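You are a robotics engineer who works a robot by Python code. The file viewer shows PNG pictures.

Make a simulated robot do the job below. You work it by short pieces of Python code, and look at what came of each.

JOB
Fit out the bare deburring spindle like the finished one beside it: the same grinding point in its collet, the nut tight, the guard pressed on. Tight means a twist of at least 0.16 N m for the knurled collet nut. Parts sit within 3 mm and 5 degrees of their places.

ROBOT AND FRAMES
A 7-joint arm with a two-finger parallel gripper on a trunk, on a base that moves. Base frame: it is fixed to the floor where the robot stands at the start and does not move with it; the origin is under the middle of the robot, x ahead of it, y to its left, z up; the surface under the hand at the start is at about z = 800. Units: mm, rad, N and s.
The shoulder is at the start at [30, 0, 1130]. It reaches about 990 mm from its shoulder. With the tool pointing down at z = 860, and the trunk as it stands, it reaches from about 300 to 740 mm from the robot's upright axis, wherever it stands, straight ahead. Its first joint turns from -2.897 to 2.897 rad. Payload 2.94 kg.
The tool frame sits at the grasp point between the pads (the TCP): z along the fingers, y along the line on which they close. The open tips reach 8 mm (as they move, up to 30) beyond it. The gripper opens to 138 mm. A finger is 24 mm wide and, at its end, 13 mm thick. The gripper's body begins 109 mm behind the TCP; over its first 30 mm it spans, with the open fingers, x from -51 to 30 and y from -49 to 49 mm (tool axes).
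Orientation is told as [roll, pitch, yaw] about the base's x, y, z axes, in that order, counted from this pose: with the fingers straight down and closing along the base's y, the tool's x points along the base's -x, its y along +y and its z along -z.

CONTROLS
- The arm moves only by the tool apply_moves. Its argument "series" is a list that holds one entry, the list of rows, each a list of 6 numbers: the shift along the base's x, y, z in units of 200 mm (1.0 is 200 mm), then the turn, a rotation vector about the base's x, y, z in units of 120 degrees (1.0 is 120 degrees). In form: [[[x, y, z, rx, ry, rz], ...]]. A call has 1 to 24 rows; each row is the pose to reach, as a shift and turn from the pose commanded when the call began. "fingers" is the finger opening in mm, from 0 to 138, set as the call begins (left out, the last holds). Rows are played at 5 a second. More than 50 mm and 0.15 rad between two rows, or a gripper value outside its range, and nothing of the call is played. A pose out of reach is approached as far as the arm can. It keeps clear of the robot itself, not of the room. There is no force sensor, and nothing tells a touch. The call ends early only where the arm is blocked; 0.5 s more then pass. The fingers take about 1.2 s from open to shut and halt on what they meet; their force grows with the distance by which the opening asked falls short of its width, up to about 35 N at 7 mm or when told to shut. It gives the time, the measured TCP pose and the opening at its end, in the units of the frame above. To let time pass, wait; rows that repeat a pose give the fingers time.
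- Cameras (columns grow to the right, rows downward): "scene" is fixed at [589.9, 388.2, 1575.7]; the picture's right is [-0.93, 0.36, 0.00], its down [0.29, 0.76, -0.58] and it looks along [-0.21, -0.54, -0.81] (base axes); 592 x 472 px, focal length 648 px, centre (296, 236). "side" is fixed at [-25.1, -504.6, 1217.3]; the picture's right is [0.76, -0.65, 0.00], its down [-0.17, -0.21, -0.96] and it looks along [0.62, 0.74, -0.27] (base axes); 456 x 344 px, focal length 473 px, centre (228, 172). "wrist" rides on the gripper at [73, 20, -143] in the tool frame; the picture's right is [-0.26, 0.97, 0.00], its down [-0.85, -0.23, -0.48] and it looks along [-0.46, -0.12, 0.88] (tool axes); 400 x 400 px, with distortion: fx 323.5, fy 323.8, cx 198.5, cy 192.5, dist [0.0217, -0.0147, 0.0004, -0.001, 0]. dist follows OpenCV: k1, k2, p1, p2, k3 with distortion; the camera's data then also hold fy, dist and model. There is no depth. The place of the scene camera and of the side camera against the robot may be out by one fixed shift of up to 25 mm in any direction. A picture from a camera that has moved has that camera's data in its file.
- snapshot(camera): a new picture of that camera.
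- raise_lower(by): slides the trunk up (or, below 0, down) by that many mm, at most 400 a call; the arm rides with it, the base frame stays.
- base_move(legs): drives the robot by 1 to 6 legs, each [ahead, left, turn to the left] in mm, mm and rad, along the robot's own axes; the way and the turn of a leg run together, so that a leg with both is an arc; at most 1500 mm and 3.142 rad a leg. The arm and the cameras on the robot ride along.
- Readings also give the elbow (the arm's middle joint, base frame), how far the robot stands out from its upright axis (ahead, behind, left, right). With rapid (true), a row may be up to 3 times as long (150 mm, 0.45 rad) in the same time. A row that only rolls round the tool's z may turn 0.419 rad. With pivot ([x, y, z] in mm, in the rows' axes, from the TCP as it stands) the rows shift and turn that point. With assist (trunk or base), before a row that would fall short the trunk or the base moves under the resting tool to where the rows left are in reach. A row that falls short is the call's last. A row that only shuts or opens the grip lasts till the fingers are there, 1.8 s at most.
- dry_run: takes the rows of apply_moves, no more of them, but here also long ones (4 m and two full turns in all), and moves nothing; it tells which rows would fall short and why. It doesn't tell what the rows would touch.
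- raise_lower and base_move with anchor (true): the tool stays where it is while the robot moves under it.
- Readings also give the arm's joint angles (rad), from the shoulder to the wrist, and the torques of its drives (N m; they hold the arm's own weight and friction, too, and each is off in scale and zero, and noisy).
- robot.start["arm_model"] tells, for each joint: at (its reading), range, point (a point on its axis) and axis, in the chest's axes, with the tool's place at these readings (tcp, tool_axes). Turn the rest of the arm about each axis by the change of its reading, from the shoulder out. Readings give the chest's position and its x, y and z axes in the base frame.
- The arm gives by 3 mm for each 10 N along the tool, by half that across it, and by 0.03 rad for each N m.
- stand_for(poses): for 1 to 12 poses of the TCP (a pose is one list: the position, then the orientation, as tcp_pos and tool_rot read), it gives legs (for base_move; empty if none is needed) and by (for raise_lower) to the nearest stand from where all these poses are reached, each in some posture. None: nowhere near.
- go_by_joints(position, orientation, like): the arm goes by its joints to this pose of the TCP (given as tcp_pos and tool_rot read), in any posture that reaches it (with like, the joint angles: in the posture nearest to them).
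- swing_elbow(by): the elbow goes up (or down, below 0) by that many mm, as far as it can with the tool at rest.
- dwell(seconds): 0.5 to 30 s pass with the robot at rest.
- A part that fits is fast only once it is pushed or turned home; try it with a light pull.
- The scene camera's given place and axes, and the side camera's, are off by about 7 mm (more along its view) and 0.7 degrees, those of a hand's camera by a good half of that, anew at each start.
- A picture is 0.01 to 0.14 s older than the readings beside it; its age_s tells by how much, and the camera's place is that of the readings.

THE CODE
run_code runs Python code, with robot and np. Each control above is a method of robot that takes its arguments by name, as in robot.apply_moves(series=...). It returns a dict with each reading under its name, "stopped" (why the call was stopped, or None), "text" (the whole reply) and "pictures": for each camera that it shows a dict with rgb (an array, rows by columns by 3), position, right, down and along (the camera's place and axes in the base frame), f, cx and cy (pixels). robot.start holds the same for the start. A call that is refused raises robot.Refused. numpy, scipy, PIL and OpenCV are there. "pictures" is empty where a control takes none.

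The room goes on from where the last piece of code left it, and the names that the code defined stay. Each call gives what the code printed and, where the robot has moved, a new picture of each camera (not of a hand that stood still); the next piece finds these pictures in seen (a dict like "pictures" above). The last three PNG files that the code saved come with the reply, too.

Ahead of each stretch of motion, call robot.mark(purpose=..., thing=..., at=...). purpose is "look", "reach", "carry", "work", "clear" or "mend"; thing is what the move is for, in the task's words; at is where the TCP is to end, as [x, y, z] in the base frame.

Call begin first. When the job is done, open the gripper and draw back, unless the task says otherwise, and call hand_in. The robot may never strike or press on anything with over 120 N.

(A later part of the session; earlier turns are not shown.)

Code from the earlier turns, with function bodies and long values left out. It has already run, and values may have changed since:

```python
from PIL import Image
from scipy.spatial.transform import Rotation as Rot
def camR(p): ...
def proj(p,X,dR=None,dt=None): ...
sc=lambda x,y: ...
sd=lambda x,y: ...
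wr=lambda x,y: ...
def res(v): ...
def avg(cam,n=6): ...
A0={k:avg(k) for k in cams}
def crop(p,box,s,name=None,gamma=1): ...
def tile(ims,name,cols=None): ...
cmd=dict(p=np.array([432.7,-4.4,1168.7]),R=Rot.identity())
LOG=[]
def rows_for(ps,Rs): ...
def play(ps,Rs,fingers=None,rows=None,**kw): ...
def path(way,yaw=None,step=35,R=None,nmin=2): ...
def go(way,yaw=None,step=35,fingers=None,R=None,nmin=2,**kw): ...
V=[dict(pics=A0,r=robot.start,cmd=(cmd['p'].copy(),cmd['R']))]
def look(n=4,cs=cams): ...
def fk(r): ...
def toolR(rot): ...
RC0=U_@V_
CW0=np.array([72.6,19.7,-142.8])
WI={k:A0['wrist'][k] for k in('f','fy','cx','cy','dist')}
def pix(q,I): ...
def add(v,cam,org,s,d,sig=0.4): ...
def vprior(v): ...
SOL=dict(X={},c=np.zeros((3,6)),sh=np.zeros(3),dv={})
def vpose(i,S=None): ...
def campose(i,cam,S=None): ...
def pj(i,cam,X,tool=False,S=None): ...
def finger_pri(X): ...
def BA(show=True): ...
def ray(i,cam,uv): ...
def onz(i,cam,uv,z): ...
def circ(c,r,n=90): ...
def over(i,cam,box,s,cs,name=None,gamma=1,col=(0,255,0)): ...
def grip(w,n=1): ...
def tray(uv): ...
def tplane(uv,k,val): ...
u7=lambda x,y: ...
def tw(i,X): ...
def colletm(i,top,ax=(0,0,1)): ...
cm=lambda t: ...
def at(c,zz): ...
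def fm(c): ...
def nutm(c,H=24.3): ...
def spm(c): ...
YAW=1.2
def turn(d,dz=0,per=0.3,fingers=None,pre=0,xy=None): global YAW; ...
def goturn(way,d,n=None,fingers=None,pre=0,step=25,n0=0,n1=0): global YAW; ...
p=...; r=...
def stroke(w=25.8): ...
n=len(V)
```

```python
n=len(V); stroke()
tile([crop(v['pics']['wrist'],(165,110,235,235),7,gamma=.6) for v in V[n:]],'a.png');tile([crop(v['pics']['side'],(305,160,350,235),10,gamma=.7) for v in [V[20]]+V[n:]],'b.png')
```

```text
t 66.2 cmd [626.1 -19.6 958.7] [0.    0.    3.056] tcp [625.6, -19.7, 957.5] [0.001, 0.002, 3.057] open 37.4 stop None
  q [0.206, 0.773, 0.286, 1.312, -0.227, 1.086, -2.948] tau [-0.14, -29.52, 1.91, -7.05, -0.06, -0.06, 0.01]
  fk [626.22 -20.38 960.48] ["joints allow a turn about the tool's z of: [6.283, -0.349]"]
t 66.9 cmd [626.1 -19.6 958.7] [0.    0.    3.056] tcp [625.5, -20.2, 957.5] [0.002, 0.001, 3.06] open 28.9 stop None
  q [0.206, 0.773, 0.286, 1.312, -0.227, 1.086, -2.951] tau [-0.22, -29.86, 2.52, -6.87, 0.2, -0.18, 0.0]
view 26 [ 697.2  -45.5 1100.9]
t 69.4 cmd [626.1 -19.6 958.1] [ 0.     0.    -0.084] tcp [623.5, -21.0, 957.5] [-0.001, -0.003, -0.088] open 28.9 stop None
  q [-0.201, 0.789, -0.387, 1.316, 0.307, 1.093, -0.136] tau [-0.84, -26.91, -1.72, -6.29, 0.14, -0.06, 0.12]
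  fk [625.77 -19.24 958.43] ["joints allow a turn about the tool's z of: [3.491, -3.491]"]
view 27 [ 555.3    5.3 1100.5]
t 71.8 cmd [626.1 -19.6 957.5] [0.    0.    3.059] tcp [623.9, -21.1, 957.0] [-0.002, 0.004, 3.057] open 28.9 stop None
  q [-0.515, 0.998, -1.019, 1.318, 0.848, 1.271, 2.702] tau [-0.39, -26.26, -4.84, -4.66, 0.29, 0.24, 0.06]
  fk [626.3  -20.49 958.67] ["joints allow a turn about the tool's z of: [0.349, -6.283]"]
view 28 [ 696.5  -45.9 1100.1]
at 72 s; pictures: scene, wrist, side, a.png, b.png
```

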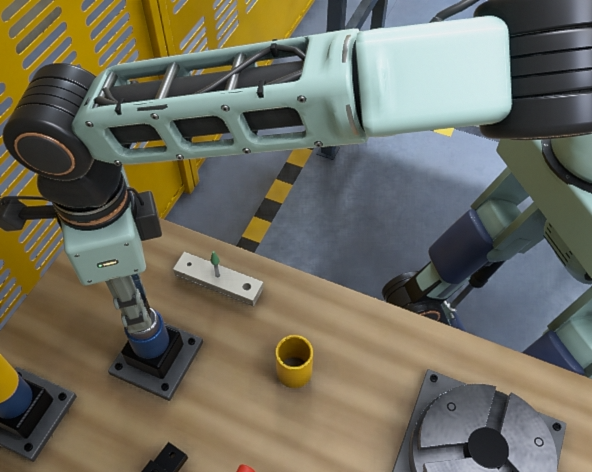

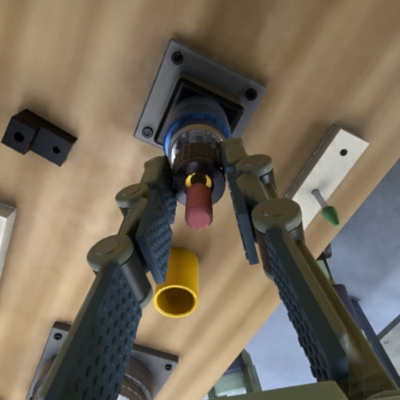

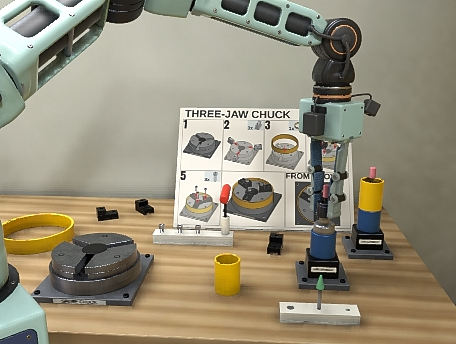

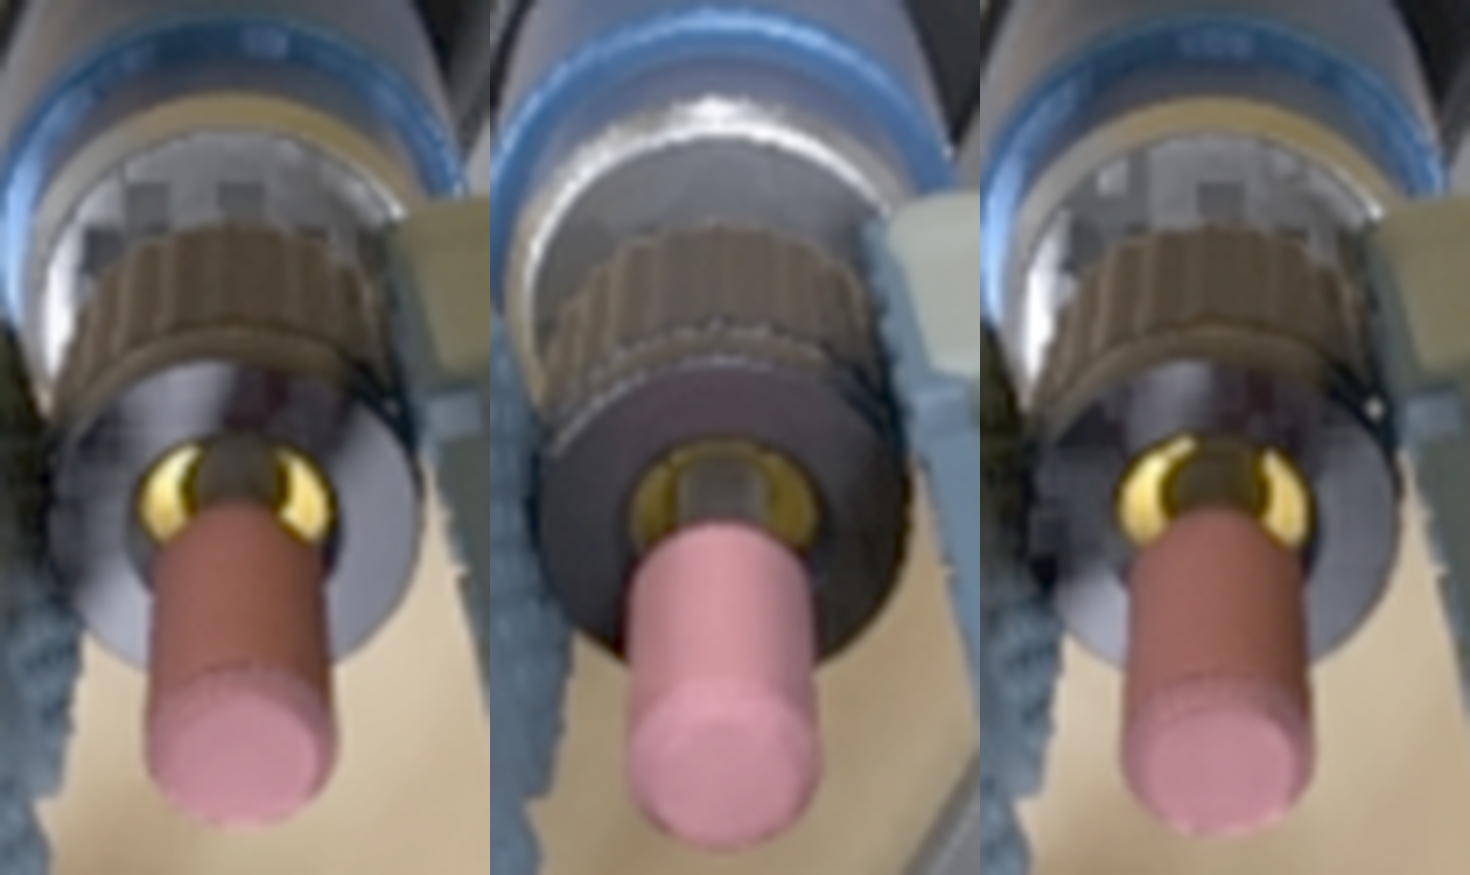

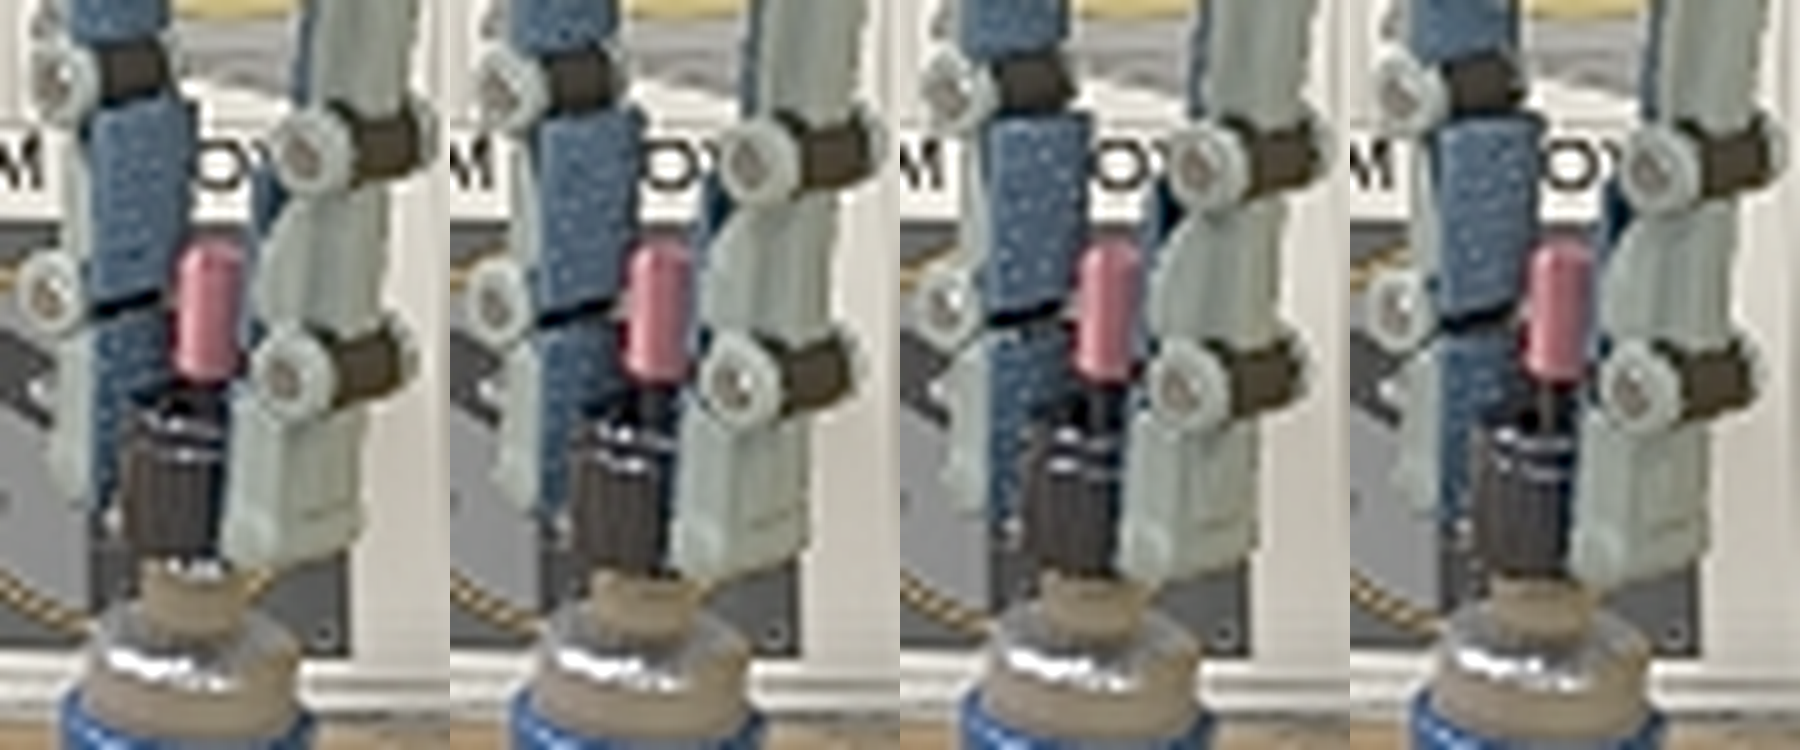

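```python
def stroke2(w=25.8,seg=4):
    robot.mark(purpose='reach',thing='collet nut',at=[626.1,-19.65,float(cmd['p'][2])])
    turn(3.056-YAW,0.3,per=.4,fingers=37,pre=1,xy=(626.1,-19.65))
    robot.mark(purpose='work',thing='collet nut',at=[626.1,-19.65,float(cmd['p'][2])-1])
    grip(w)
    look(cs=['wrist','side']); V[-1]['contact']=True
    for k in range(seg):
        r=turn(-6.28/seg,-1.0/seg,per=.32)
        look(cs=['wrist','side']); V[-1]['contact']=True
        if abs(r['joint torques'][6]-0.06)>0.12: break
n=len(V); stroke2()
tile([crop(v['pics']['wrist'],(165,110,235,235),5,gamma=.6) for v in V[n:]],'a.png');tile([crop(v['pics']['side'],(305,160,350,235),8,gamma=.7) for v in V[n:]],'b.png')
```

```text
t 75.9 cmd [626.1 -19.6 957.8] [0.    0.    3.056] tcp [625.7, -20.8, 956.9] [0.0, -0.001, 3.06] open 37.2 stop None
  q [0.209, 0.778, 0.291, 1.309, -0.23, 1.087, -2.95] tau [-0.62, -28.41, 2.16, -7.11, -0.02, 0.1, 0.11]
  fk [626.53 -20.22 958.85] ["joints allow a turn about the tool's z of: [6.283, -0.349]"]
t 76.6 cmd [626.1 -19.6 957.8] [0.    0.    3.056] tcp [627.0, -19.2, 957.6] [0.002, -0.001, 3.062] open 28.8 stop None
  q [0.209, 0.78, 0.291, 1.309, -0.23, 1.087, -2.95] tau [-0.31, -28.9, 2.32, -7.43, 0.04, 0.0, 0.0]
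view 29 [ 697.7  -46.6 1100.7]
t 78.0 cmd [626.1 -19.6 957.6] [0.    0.    1.486] tcp [626.7, -19.4, 957.3] [-0.001, 0.002, 1.487] open 28.8 stop None
  q [-0.009, 0.763, -0.07, 1.312, 0.054, 1.068, -1.555] tau [-0.36, -30.48, 0.51, -7.29, 0.38, -0.23, 0.07]
  fk [626.39 -20.62 956.74] ["joints allow a turn about the tool's z of: [5.061, -1.92]"]
view 30 [ 601.5  -91.8 1099.5]
t 79.6 cmd [626.1 -19.6 957.3] [ 0.     0.    -0.084] tcp [626.8, -19.3, 957.7] [0.001, 0.001, -0.083] open 28.8 stop None
  q [-0.211, 0.799, -0.41, 1.311, 0.328, 1.101, -0.154] tau [0.08, -28.92, -1.77, -7.35, 0.23, -0.1, 0.08]
  fk [625.59 -20.29 956.52] ["joints allow a turn about the tool's z of: [3.491, -3.491]"]
view 31 [ 555.6    3.9 1100.1]
t 81.0 cmd [626.1 -19.6 957.1] [ 0.     0.    -1.654] tcp [626.8, -19.4, 957.5] [-0.004, -0.003, -1.651] open 28.8 stop None
  q [-0.386, 0.881, -0.73, 1.309, 0.588, 1.171, 1.264] tau [-0.43, -28.21, -3.49, -6.06, 0.25, -0.07, 0.08]
  fk [625.96 -20.5  957.6 ] ["joints allow a turn about the tool's z of: [1.92, -5.061]"]
view 32 [ 652.6   50.6 1099.9]
t 82.4 cmd [626.1 -19.6 956.8] [0.    0.    3.059] tcp [626.9, -19.2, 957.5] [0.003, 0.002, 3.062] open 28.8 stop None
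  q [-0.51, 0.995, -1.007, 1.314, 0.836, 1.267, 2.704] tau [-0.25, -27.82, -5.07, -5.61, 0.19, 0.12, 0.11]
  fk [626.71 -20.38 958.01] ["joints allow a turn about the tool's z of: [0.349, -6.283]"]
view 33 [ 698.3  -46.4 1099.3]
at 82 s; pictures: scene, wrist, side, a.png, b.png
```

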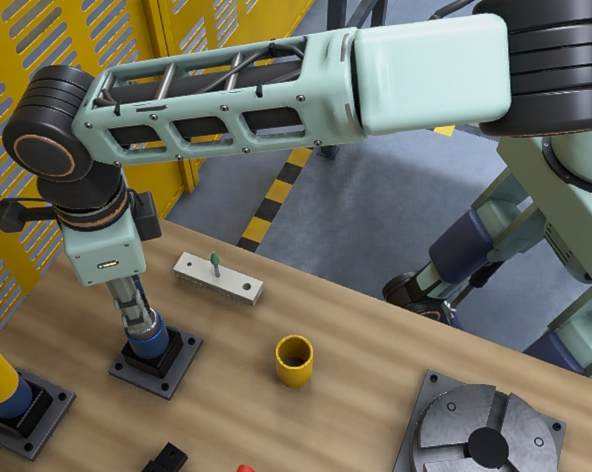

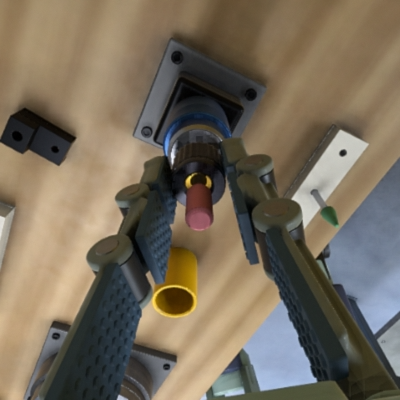

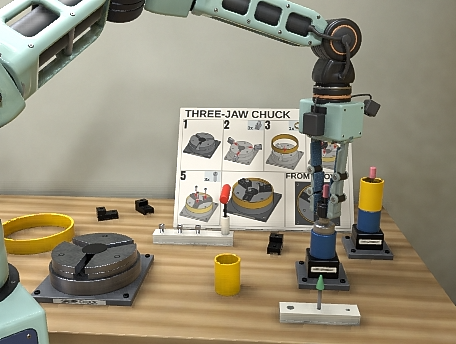

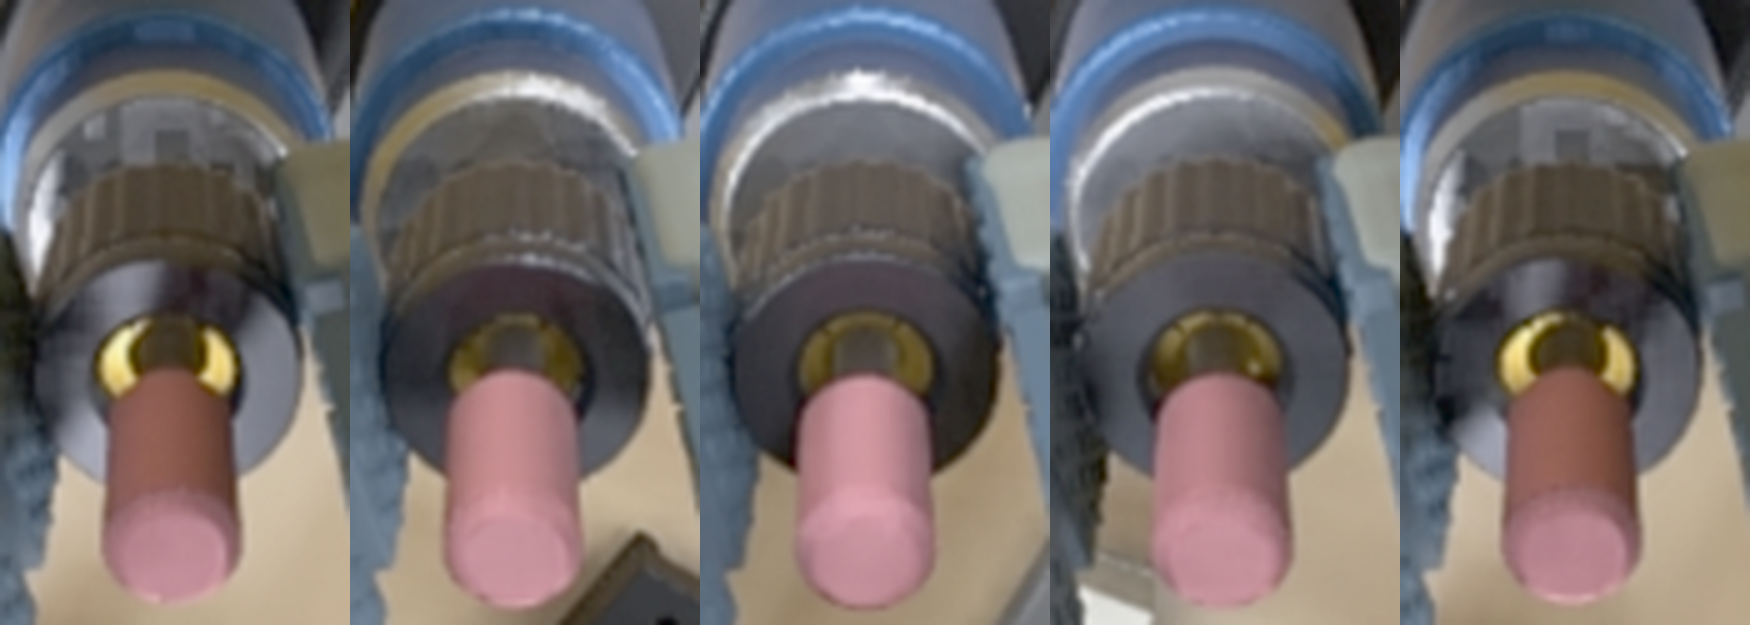

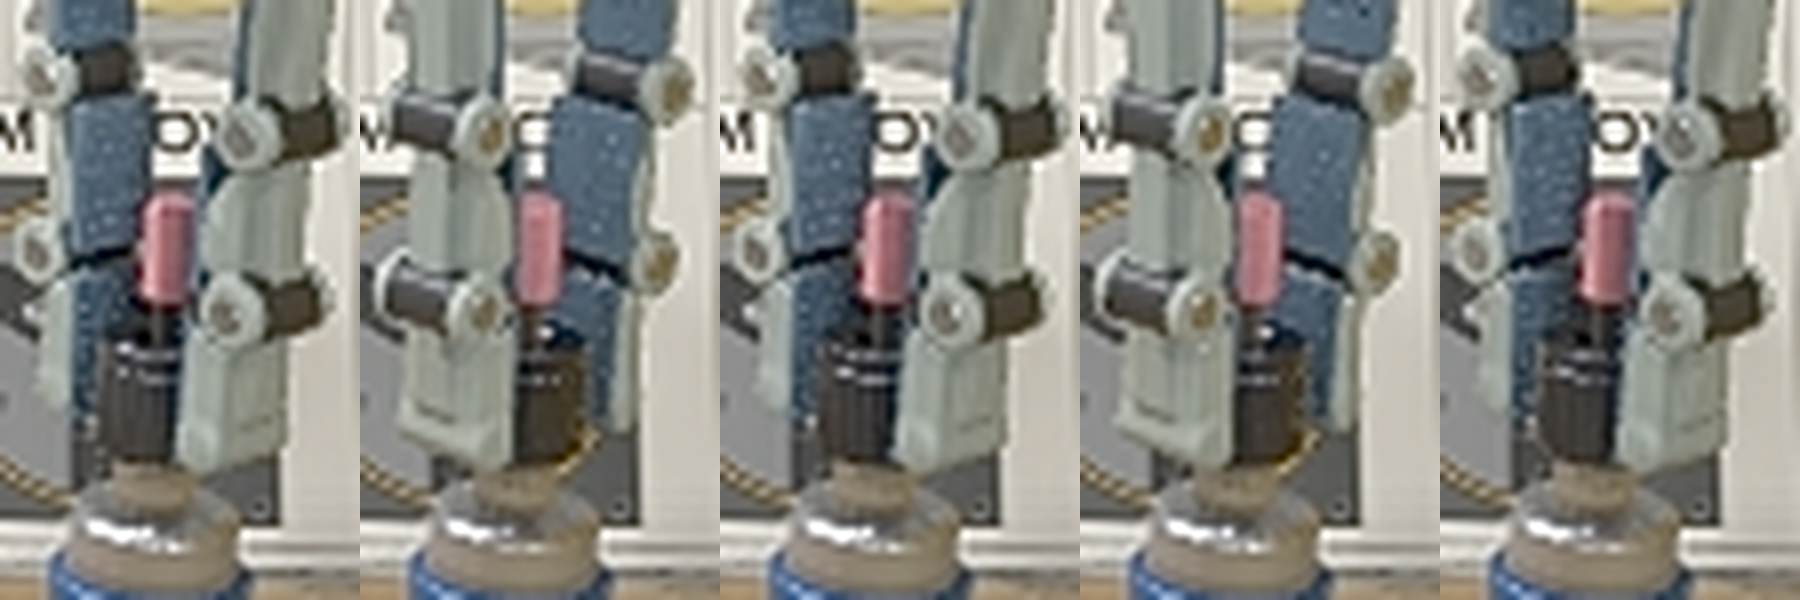

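```python
n=len(V); stroke2()
tile([crop(v['pics']['wrist'],(165,110,235,235),5,gamma=.6) for v in V[n:]],'a.png');tile([crop(v['pics']['side'],(305,160,350,235),8,gamma=.7) for v in V[n:]],'b.png')
```

```text
t 86.7 cmd [626.1 -19.6 957.1] [0.    0.    3.056] tcp [626.8, -19.5, 957.7] [0.002, -0.002, 3.063] open 37.3 stop None
  q [0.201, 0.778, 0.279, 1.309, -0.222, 1.086, -2.957] tau [-0.45, -30.14, 1.9, -6.87, 0.17, -0.12, 0.1]
  fk [626.29 -20.02 957.99] ["joints allow a turn about the tool's z of: [6.283, -0.349]"]
t 87.5 cmd [626.1 -19.6 957.1] [0.    0.    3.056] tcp [626.8, -19.2, 957.7] [0.001, -0.001, 3.055] open 28.7 stop None
  q [0.201, 0.778, 0.278, 1.311, -0.22, 1.084, -2.951] tau [-0.58, -29.85, 1.73, -7.11, 0.13, -0.06, 0.14]
view 34 [ 696.3  -46.4 1099. ]
t 88.9 cmd [626.1 -19.6 956.9] [0.    0.    1.486] tcp [626.7, -19.6, 957.3] [0.0, 0.001, 1.483] open 28.7 stop None
  q [0.007, 0.763, -0.044, 1.312, 0.033, 1.07, -1.538] tau [-0.04, -30.18, 0.32, -7.25, 0.05, -0.03, 0.14]
  fk [625.59 -20.79 956.37] ["joints allow a turn about the tool's z of: [5.061, -1.92]"]
view 35 [ 601.5  -91.5 1099.9]
t 90.4 cmd [626.1 -19.6 956.6] [ 0.     0.    -0.084] tcp [627.2, -19.4, 957.2] [0.003, 0.0, -0.088] open 28.7 stop None
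  q [-0.199, 0.794, -0.391, 1.311, 0.314, 1.098, -0.141] tau [0.02, -29.02, -1.84, -7.29, 0.21, 0.06, 0.14]
  fk [626.   -20.53 957.49] ["joints allow a turn about the tool's z of: [3.491, -3.491]"]
view 36 [ 556.5    4.  1099.7]
t 91.7 cmd [626.1 -19.6 956.4] [ 0.     0.    -1.654] tcp [626.7, -19.1, 957.2] [0.003, 0.0, -1.65] open 28.7 stop None
  q [-0.382, 0.876, -0.719, 1.316, 0.585, 1.159, 1.265] tau [-0.39, -29.35, -3.48, -6.82, 0.45, -0.03, 0.06]
  fk [626.34 -19.76 956.31] ["joints allow a turn about the tool's z of: [1.92, -5.061]"]
view 37 [ 651.2   49.7 1099.4]
t 93.1 cmd [626.1 -19.6 956.1] [0.    0.    3.059] tcp [626.3, -20.2, 956.7] [-0.006, 0.0, 3.06] open 28.7 stop None
  q [-0.51, 1.005, -1.019, 1.309, 0.853, 1.281, 2.698] tau [-0.73, -26.75, -5.35, -4.96, 0.12, -0.21, 0.08]
  fk [626.55 -20.04 957.19] ["joints allow a turn about the tool's z of: [0.349, -6.283]"]
view 38 [ 698.2  -47.  1099. ]
at 93 s; pictures: scene, wrist, side, a.png, b.png
```

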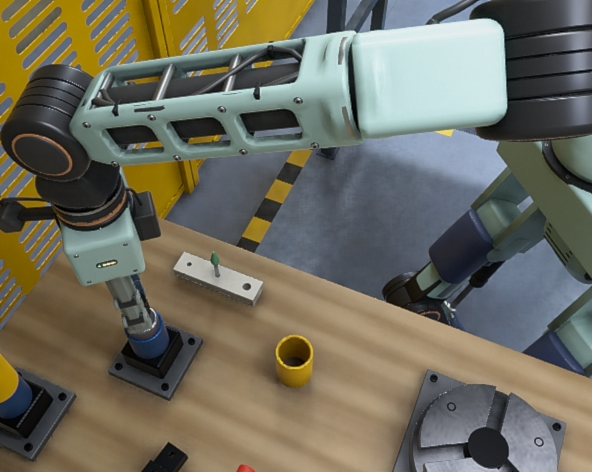

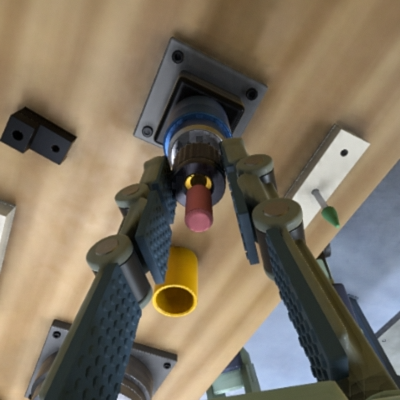

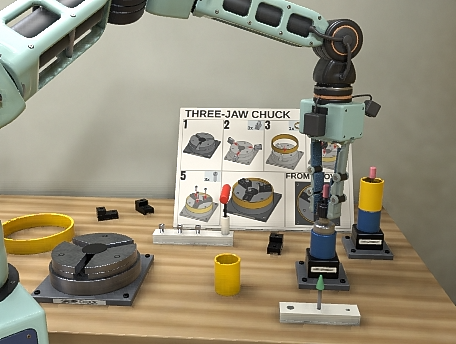

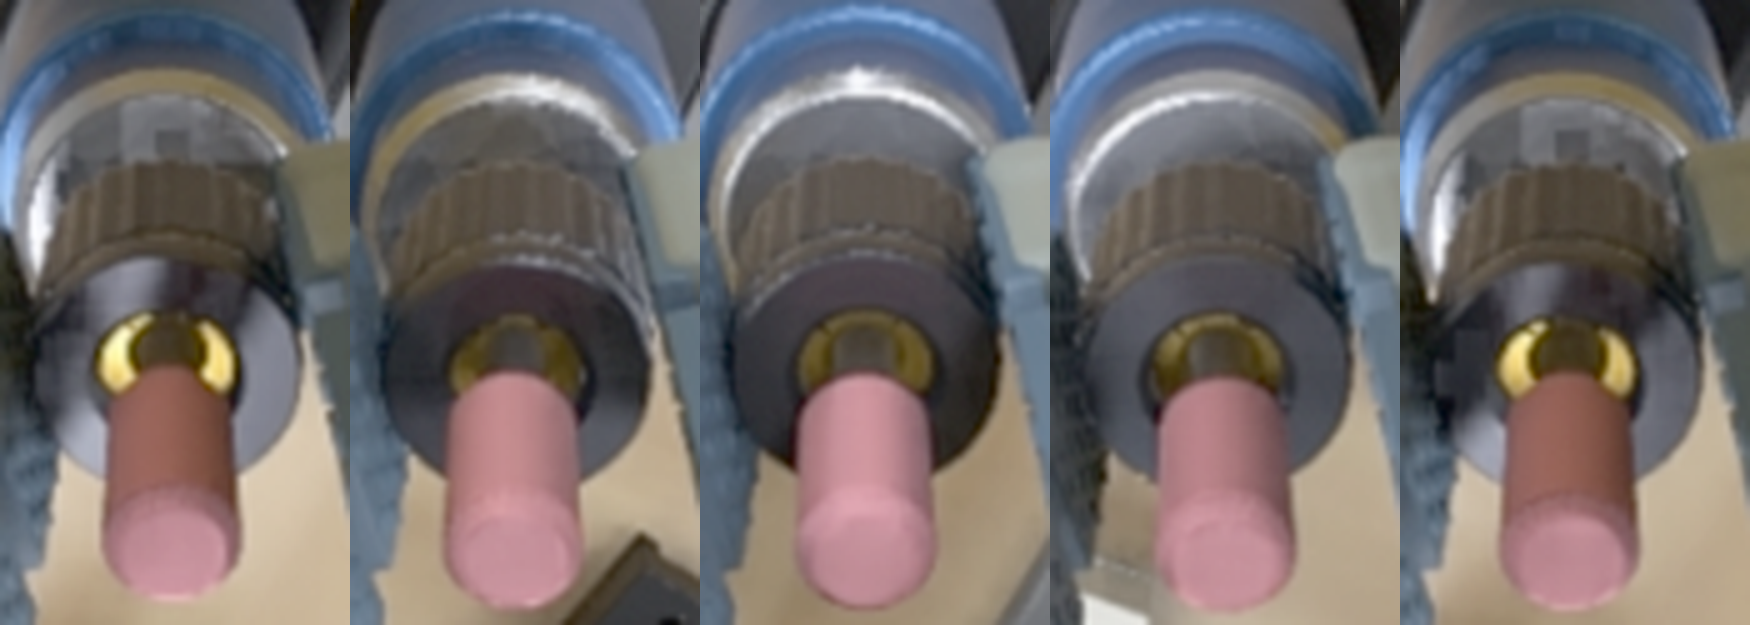

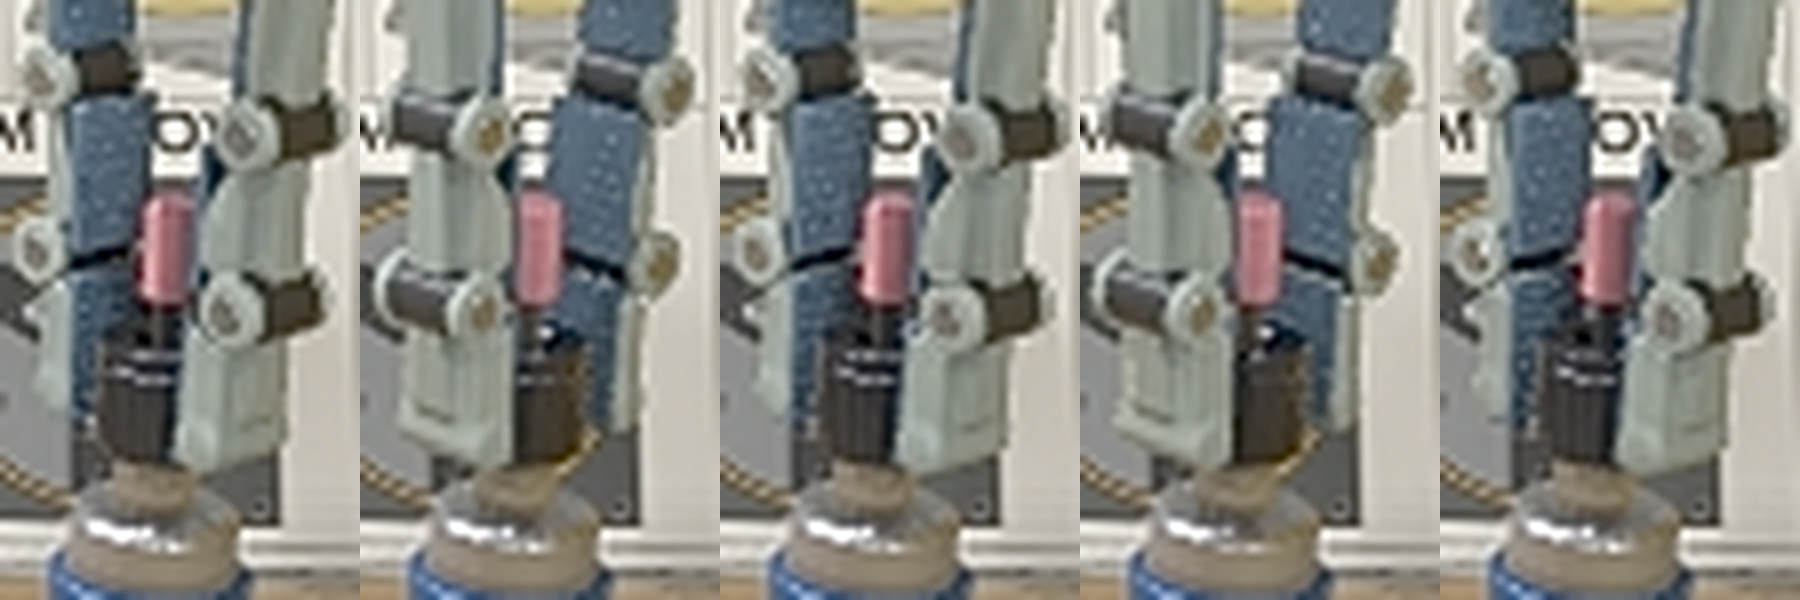

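```python
idx=[13,20,22,23,25,26,28,29,31,33,34,36,38]
for i in idx:
    if 'side' not in V[i]['pics']: continue
    g=V[i]['pics']['side']['rgb'].astype(float).mean(2)
    prof=g[212:223,321:325].mean(1)
    print(i,prof.round(0),V[i]['r']['joint torques'][6])
tile([crop(V[i]['pics']['wrist'],(172,135,228,200),8,gamma=.6) for i in (20,22,25,28,33,38)],'a.png',3)
tile([crop(V[i]['pics']['wrist'],(172,135,228,200),8,gamma=.6) for i in (21,24,27,31,36,35)],'b.png',3)
```

```text
13 [ 35.  35.  33.  27. 111. 104.  75.  86.  89.  90.  88.] 0.11
20 [ 37.  35.  34.  27. 105. 102.  79.  89.  92.  93.  93.] 0.02
22 [ 32.  32.  32.  28.  27. 108.  77.  86.  93.  92.  90.] 0.05
23 [ 38.  36.  36.  33.  30. 112.  80.  87.  95.  95.  93.] 0.02
25 [35. 34. 33. 32. 26. 53. 80. 80. 88. 94. 92.] 0.02
26 [36. 35. 34. 34. 29. 52. 82. 82. 91. 96. 95.] 0.0
28 [36. 36. 35. 34. 35. 24. 81. 74. 88. 95. 93.] 0.06
29 [36. 36. 36. 36. 35. 24. 82. 75. 90. 97. 94.] 0.0
31 [31. 29. 31. 29. 29. 18. 71. 78. 87. 97. 95.] 0.08
33 [32. 33. 33. 33. 31. 23. 69. 80. 86. 94. 94.] 0.11
34 [34. 34. 35. 35. 32. 24. 71. 81. 87. 96. 96.] 0.14
36 [32. 32. 31. 31. 30. 22. 70. 81. 87. 96. 96.] 0.14
38 [32. 31. 32. 31. 30. 22. 68. 80. 85. 94. 94.] 0.08
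at 93 s; pictures: a.png, b.png
```

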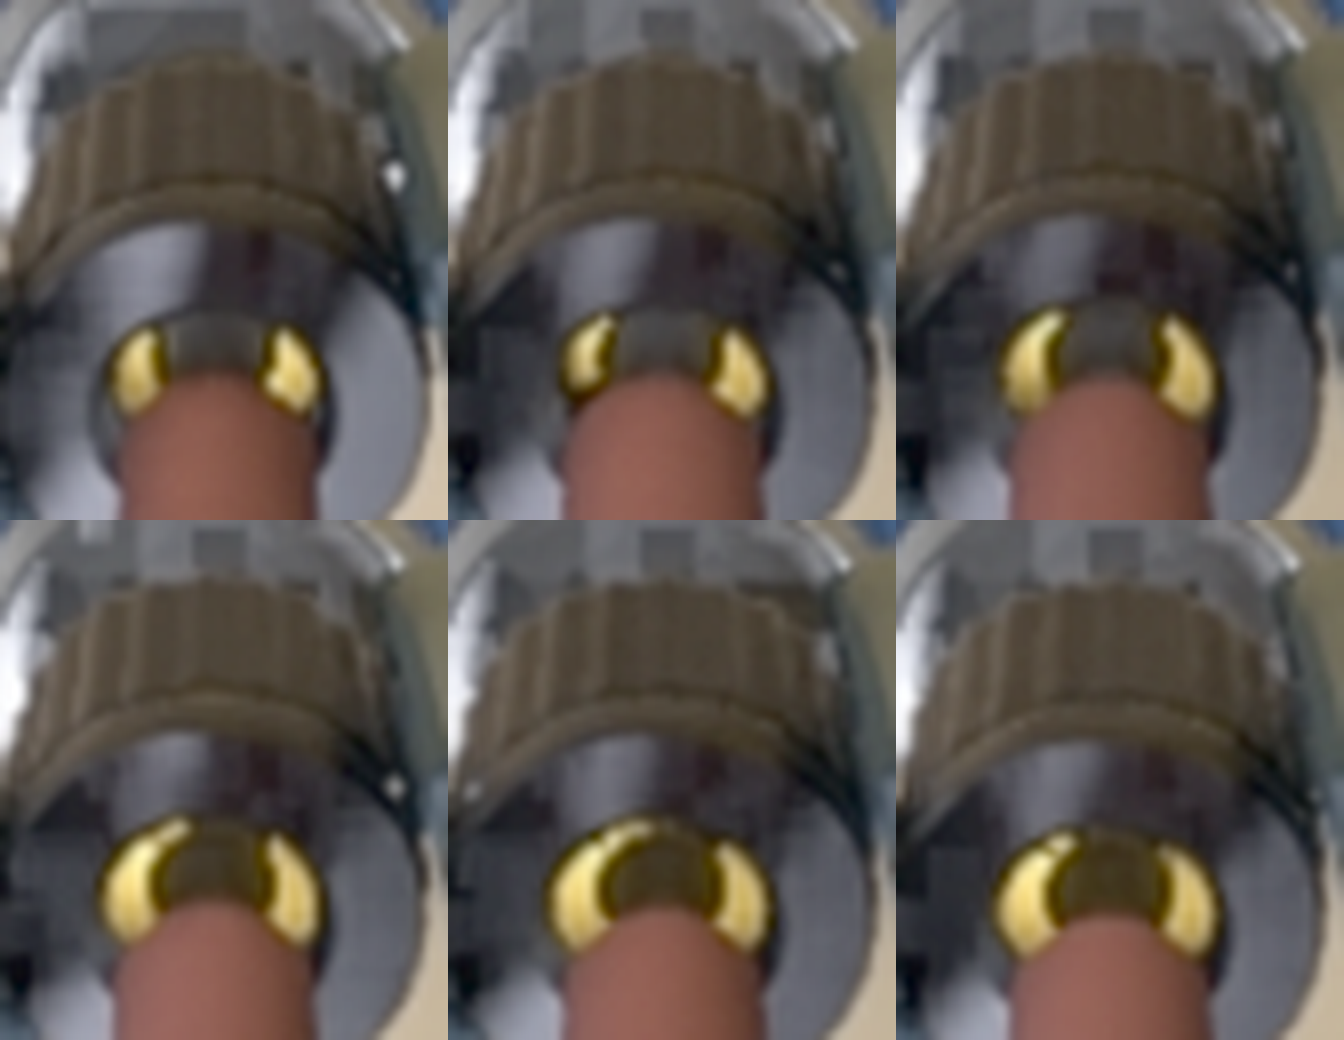

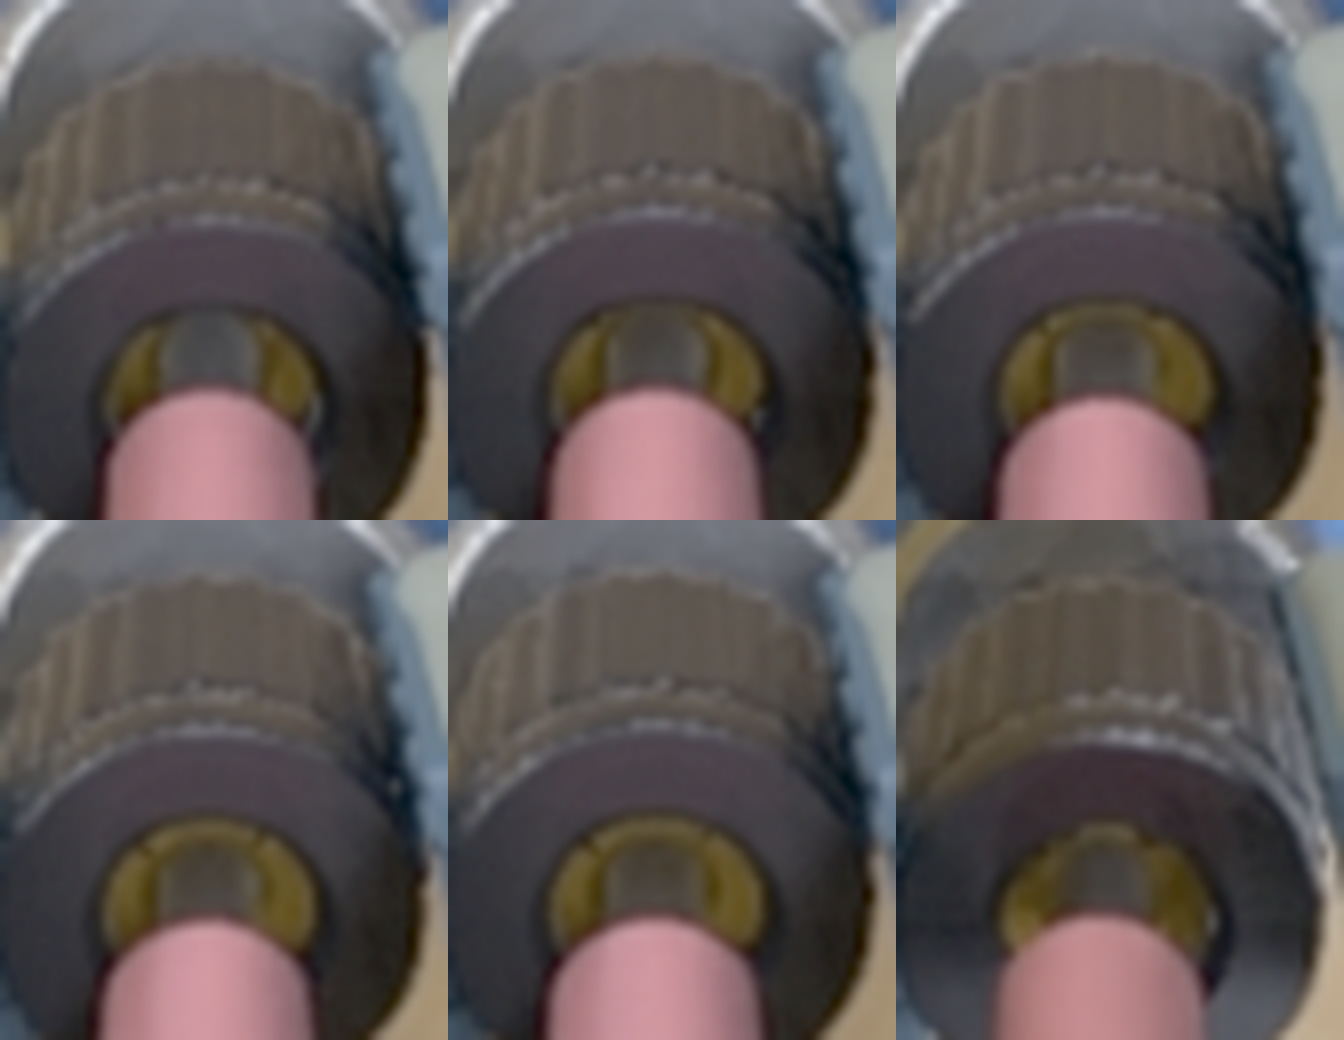

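```python
base=[l['joint torques'][6] for l in LOG[:20]]; print('idle',np.mean(base),np.std(base))
robot.mark(purpose='work',thing='collet nut',at=[626.1,-19.65,956.1])
n=len(V)
grip(20); look(cs=['wrist']); V[-1]['contact']=True
for k in range(3):
    r=turn(-0.09,0); look(cs=['wrist']); V[-1]['contact']=True
    if r['joint torques'][6]>0.42: break
tile([crop(v['pics']['wrist'],(165,125,235,235),6,gamma=.6) for v in V[n:]],'a.png')
```

```text
idle 0.0445 0.03891978931083775
t 93.6 cmd [626.1 -19.6 956.1] [0.    0.    3.059] tcp [626.3, -20.3, 956.6] [-0.005, 0.0, 3.06] open 28.7 stop None
  q [-0.51, 1.005, -1.019, 1.311, 0.852, 1.281, 2.698] tau [-0.42, -28.38, -5.35, -5.1, 0.06, 0.05, 0.05]
view 39 [ 698.2  -47.  1099. ]
t 94.2 cmd [626.1 -19.6 956.1] [0.    0.    2.969] tcp [626.5, -20.3, 956.6] [-0.001, -0.003, 2.98] open 28.7 stop None
  q [-0.513, 1.011, -1.03, 1.311, 0.862, 1.285, 2.773] tau [-0.85, -27.99, -5.9, -5.09, 0.29, 0.09, 0.35]
  fk [625.93 -21.44 956.56] ["joints allow a turn about the tool's z of: [0.349, -6.283]"]
view 40 [ 695.   -53.5 1100.2]
t 94.7 cmd [626.1 -19.6 956.1] [0.    0.    2.879] tcp [626.5, -20.3, 956.6] [-0.004, 0.001, 2.891] open 28.7 stop None
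  q [-0.518, 1.016, -1.042, 1.311, 0.873, 1.29, 2.857] tau [-0.46, -28.0, -5.92, -5.39, 0.43, 0.09, 0.36]
  fk [626.31 -21.04 957.21] ["joints allow a turn about the tool's z of: [0.175, -6.283]"]
view 41 [ 692.5  -57.3 1098.2]
t 95.2 cmd [626.1 -19.6 956.1] [0.    0.    2.789] tcp [626.4, -20.4, 956.6] [-0.005, -0.002, 2.795] open 28.7 stop None
  q [-0.524, 1.023, -1.054, 1.311, 0.885, 1.295, 2.946] tau [-0.5, -28.0, -6.27, -4.92, 0.22, 0.05, 0.35]
  fk [626.57 -19.97 956.89] ["joints allow a turn about the tool's z of: [0.175, -6.283]"]
view 42 [ 688.6  -64.2 1099.6]
at 95 s; pictures: scene, wrist, side, a.png
```

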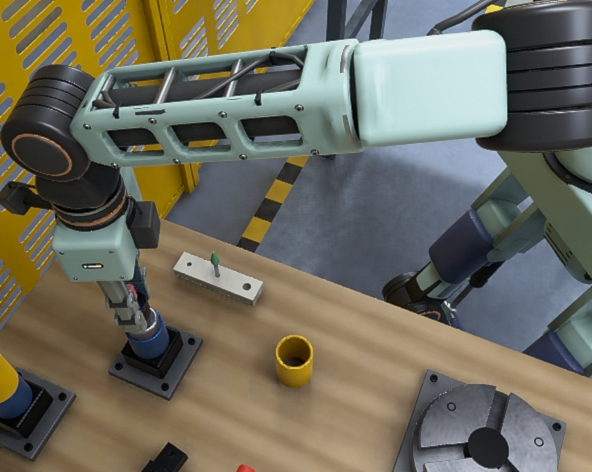

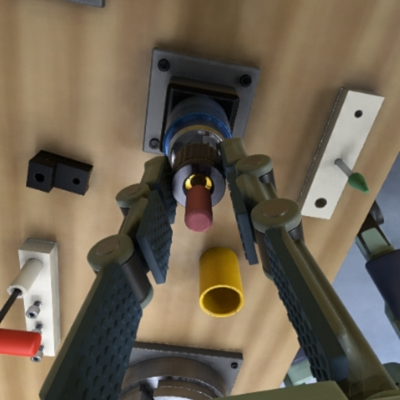

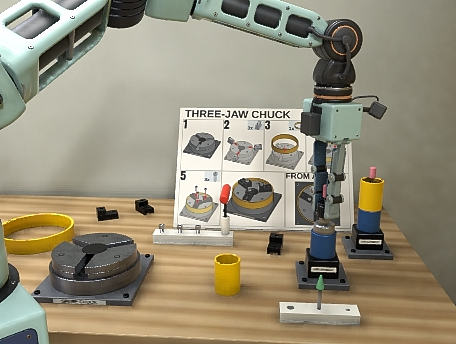

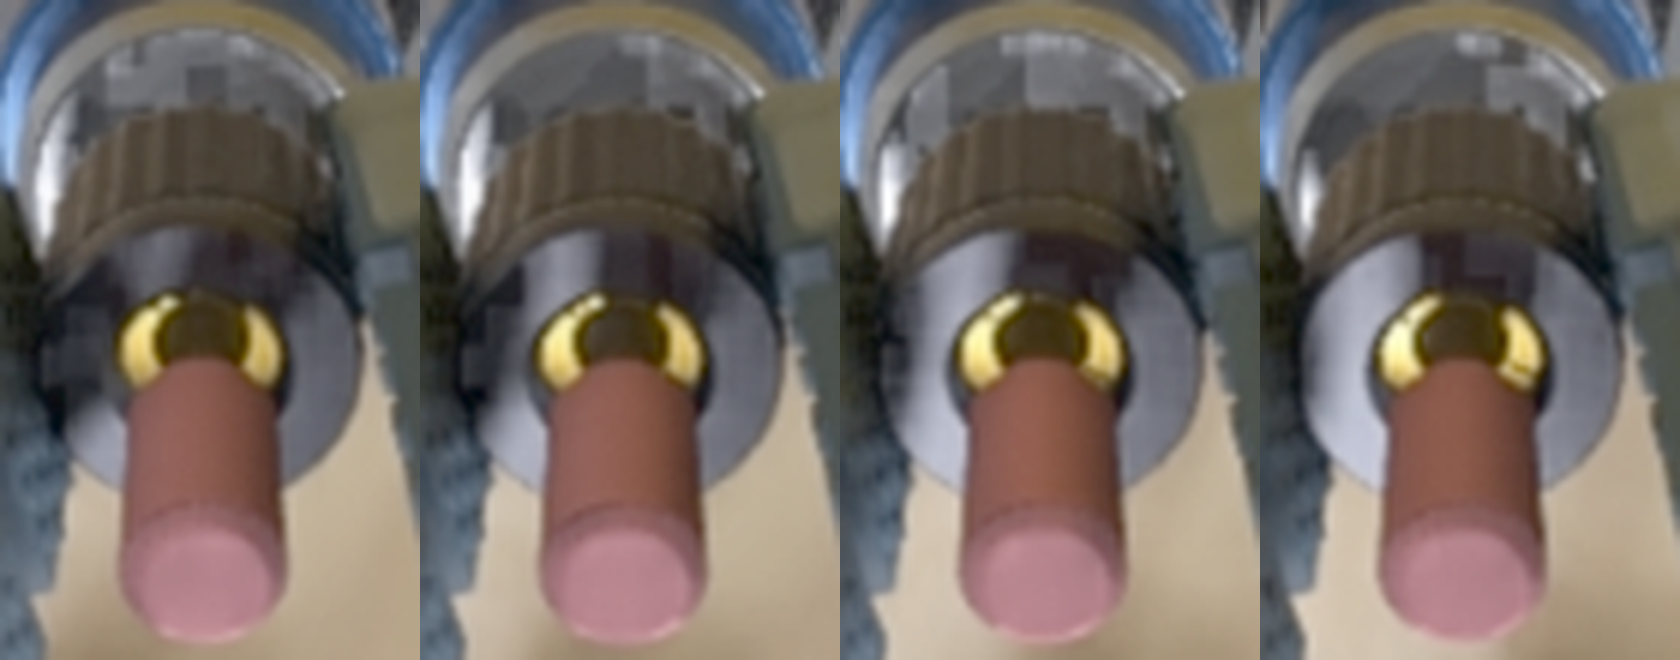

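```python
from scipy.ndimage import map_coordinates,gaussian_filter1d
def tpix(X):
    c=SOL['c'][2]; R=Rot.from_rotvec(c[:3]).as_matrix().T@RC0
    return pix((np.asarray(X)-CW0-c[3:])@R.T,WI)
ang=np.radians(np.arange(-45,75,.25))
def unwrap(i):
    g=V[i]['pics']['wrist']['rgb'].astype(float).mean(2)
    zs=np.arange(13,28,.25)
    X=np.stack(np.broadcast_arrays(13.9*np.cos(ang)[None],13.9*np.sin(ang)[None],zs[:,None]),-1)
    uv=tpix(X)-.5
    return map_coordinates(g,[uv[...,1],uv[...,0]],order=3)
ims=[]
for i in (26,28,29,30,31,32,33,34,38,39,40,41,42):
    u=unwrap(i); pr=u.mean(0); hp=pr-gaussian_filter1d(pr,24)
    best=max((abs(np.sum(hp*np.hanning(len(hp))*np.exp(-1j*N*ang))),N) for N in range(16,40))
    ph=np.angle(np.sum(hp*np.hanning(len(hp))*np.exp(-1j*24*ang)))/24
    print(i,best[1],round(ph,3),V[i]['r']['tool_rot'][2])
    u=u-gaussian_filter1d(u,24,axis=1); ims.append(Image.fromarray(np.clip(128+u*14,0,255).astype(np.uint8)).convert('RGB').resize((1200,70)))
tile(ims,'a.png',1)
```

```text
26 26 0.114 3.06
28 26 0.11 3.057
29 26 0.106 3.062
30 26 -0.068 1.487
31 21 -0.11 -0.083
32 25 0.097 -1.651
33 26 0.047 3.062
34 26 0.053 3.055
38 26 0.022 3.06
39 26 0.021 3.06
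40 26 0.092 2.98
41 26 -0.069 2.891
42 26 0.026 2.795
at 95 s; pictures: a.png
```

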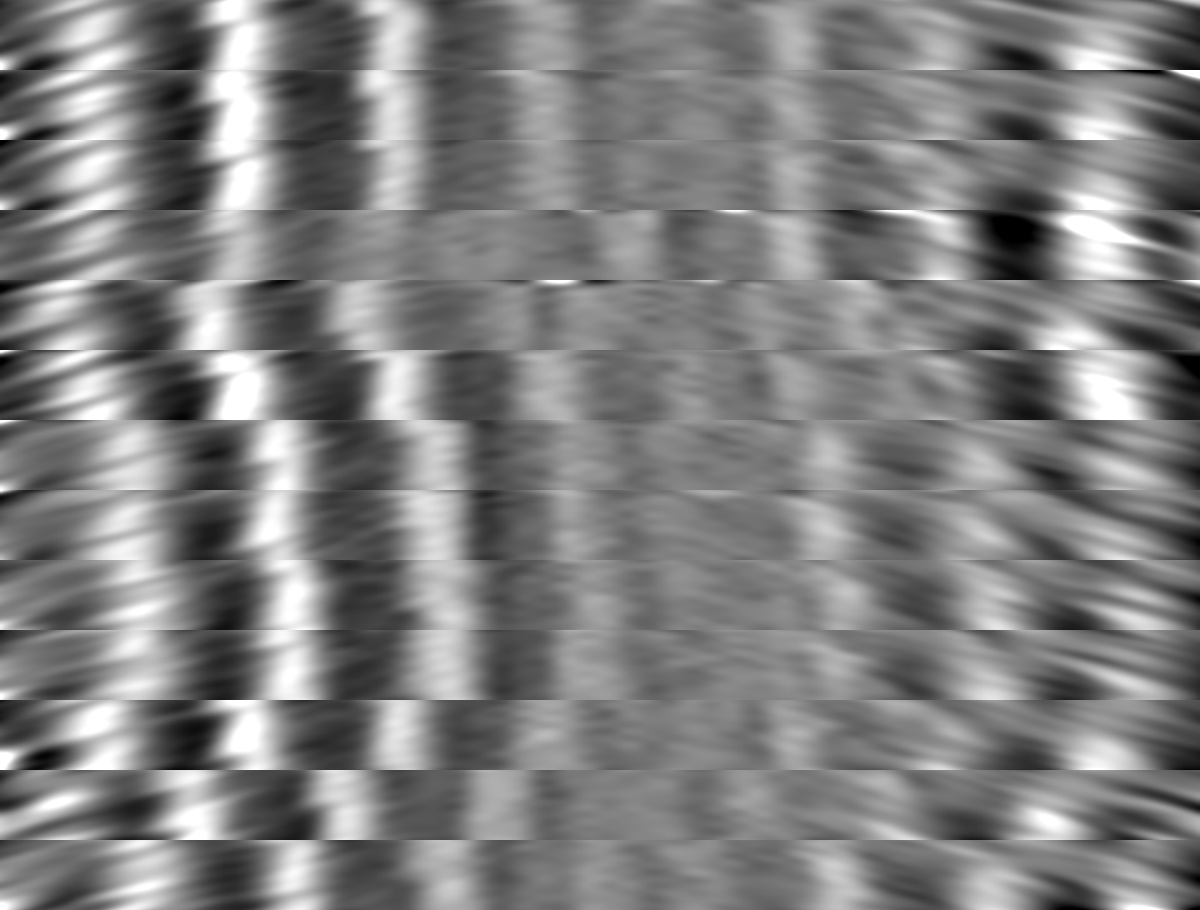

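```python
print(SOL['X']['guard'])
robot.mark(purpose='reach',thing='guard',at=[465.2,62.5,900])
r=goturn([[626.1,-19.65,990],[622,-17.5,1022],[570,10,1025],[490,51,975],[467,61.5,930],[465.2,62.5,901]],-1.6-YAW,n=18,fingers=62,pre=2,n0=1)
p=look()
crop(p['wrist'],(0,0,400,400),3,'a.png',gamma=.8);crop(p['side'],(190,150,410,310),6,'b.png');crop(p['scene'],(105,270,345,430),6,'c.png')
```

```text
[464.71985404  61.79477706 860.00237781]
t 100.0 cmd [465.2  62.5 901. ] [ 0.   0.  -1.6] tcp [464.7, 60.7, 901.3] [0.0, -0.001, -1.599] open 62.0 stop None
  q [-0.731, 0.614, -0.728, 1.998, 0.593, 0.75, 1.243] tau [-0.37, -21.29, -2.97, -5.2, 0.14, 0.1, 0.1]
  fk [465.97  61.35 902.04] ["joints allow a turn about the tool's z of: [2.094, -5.585]"]
view 43 [ 487.6  134.2 1043.5]
at 100 s; pictures: scene, wrist, side, a.png, b.png, c.png
```

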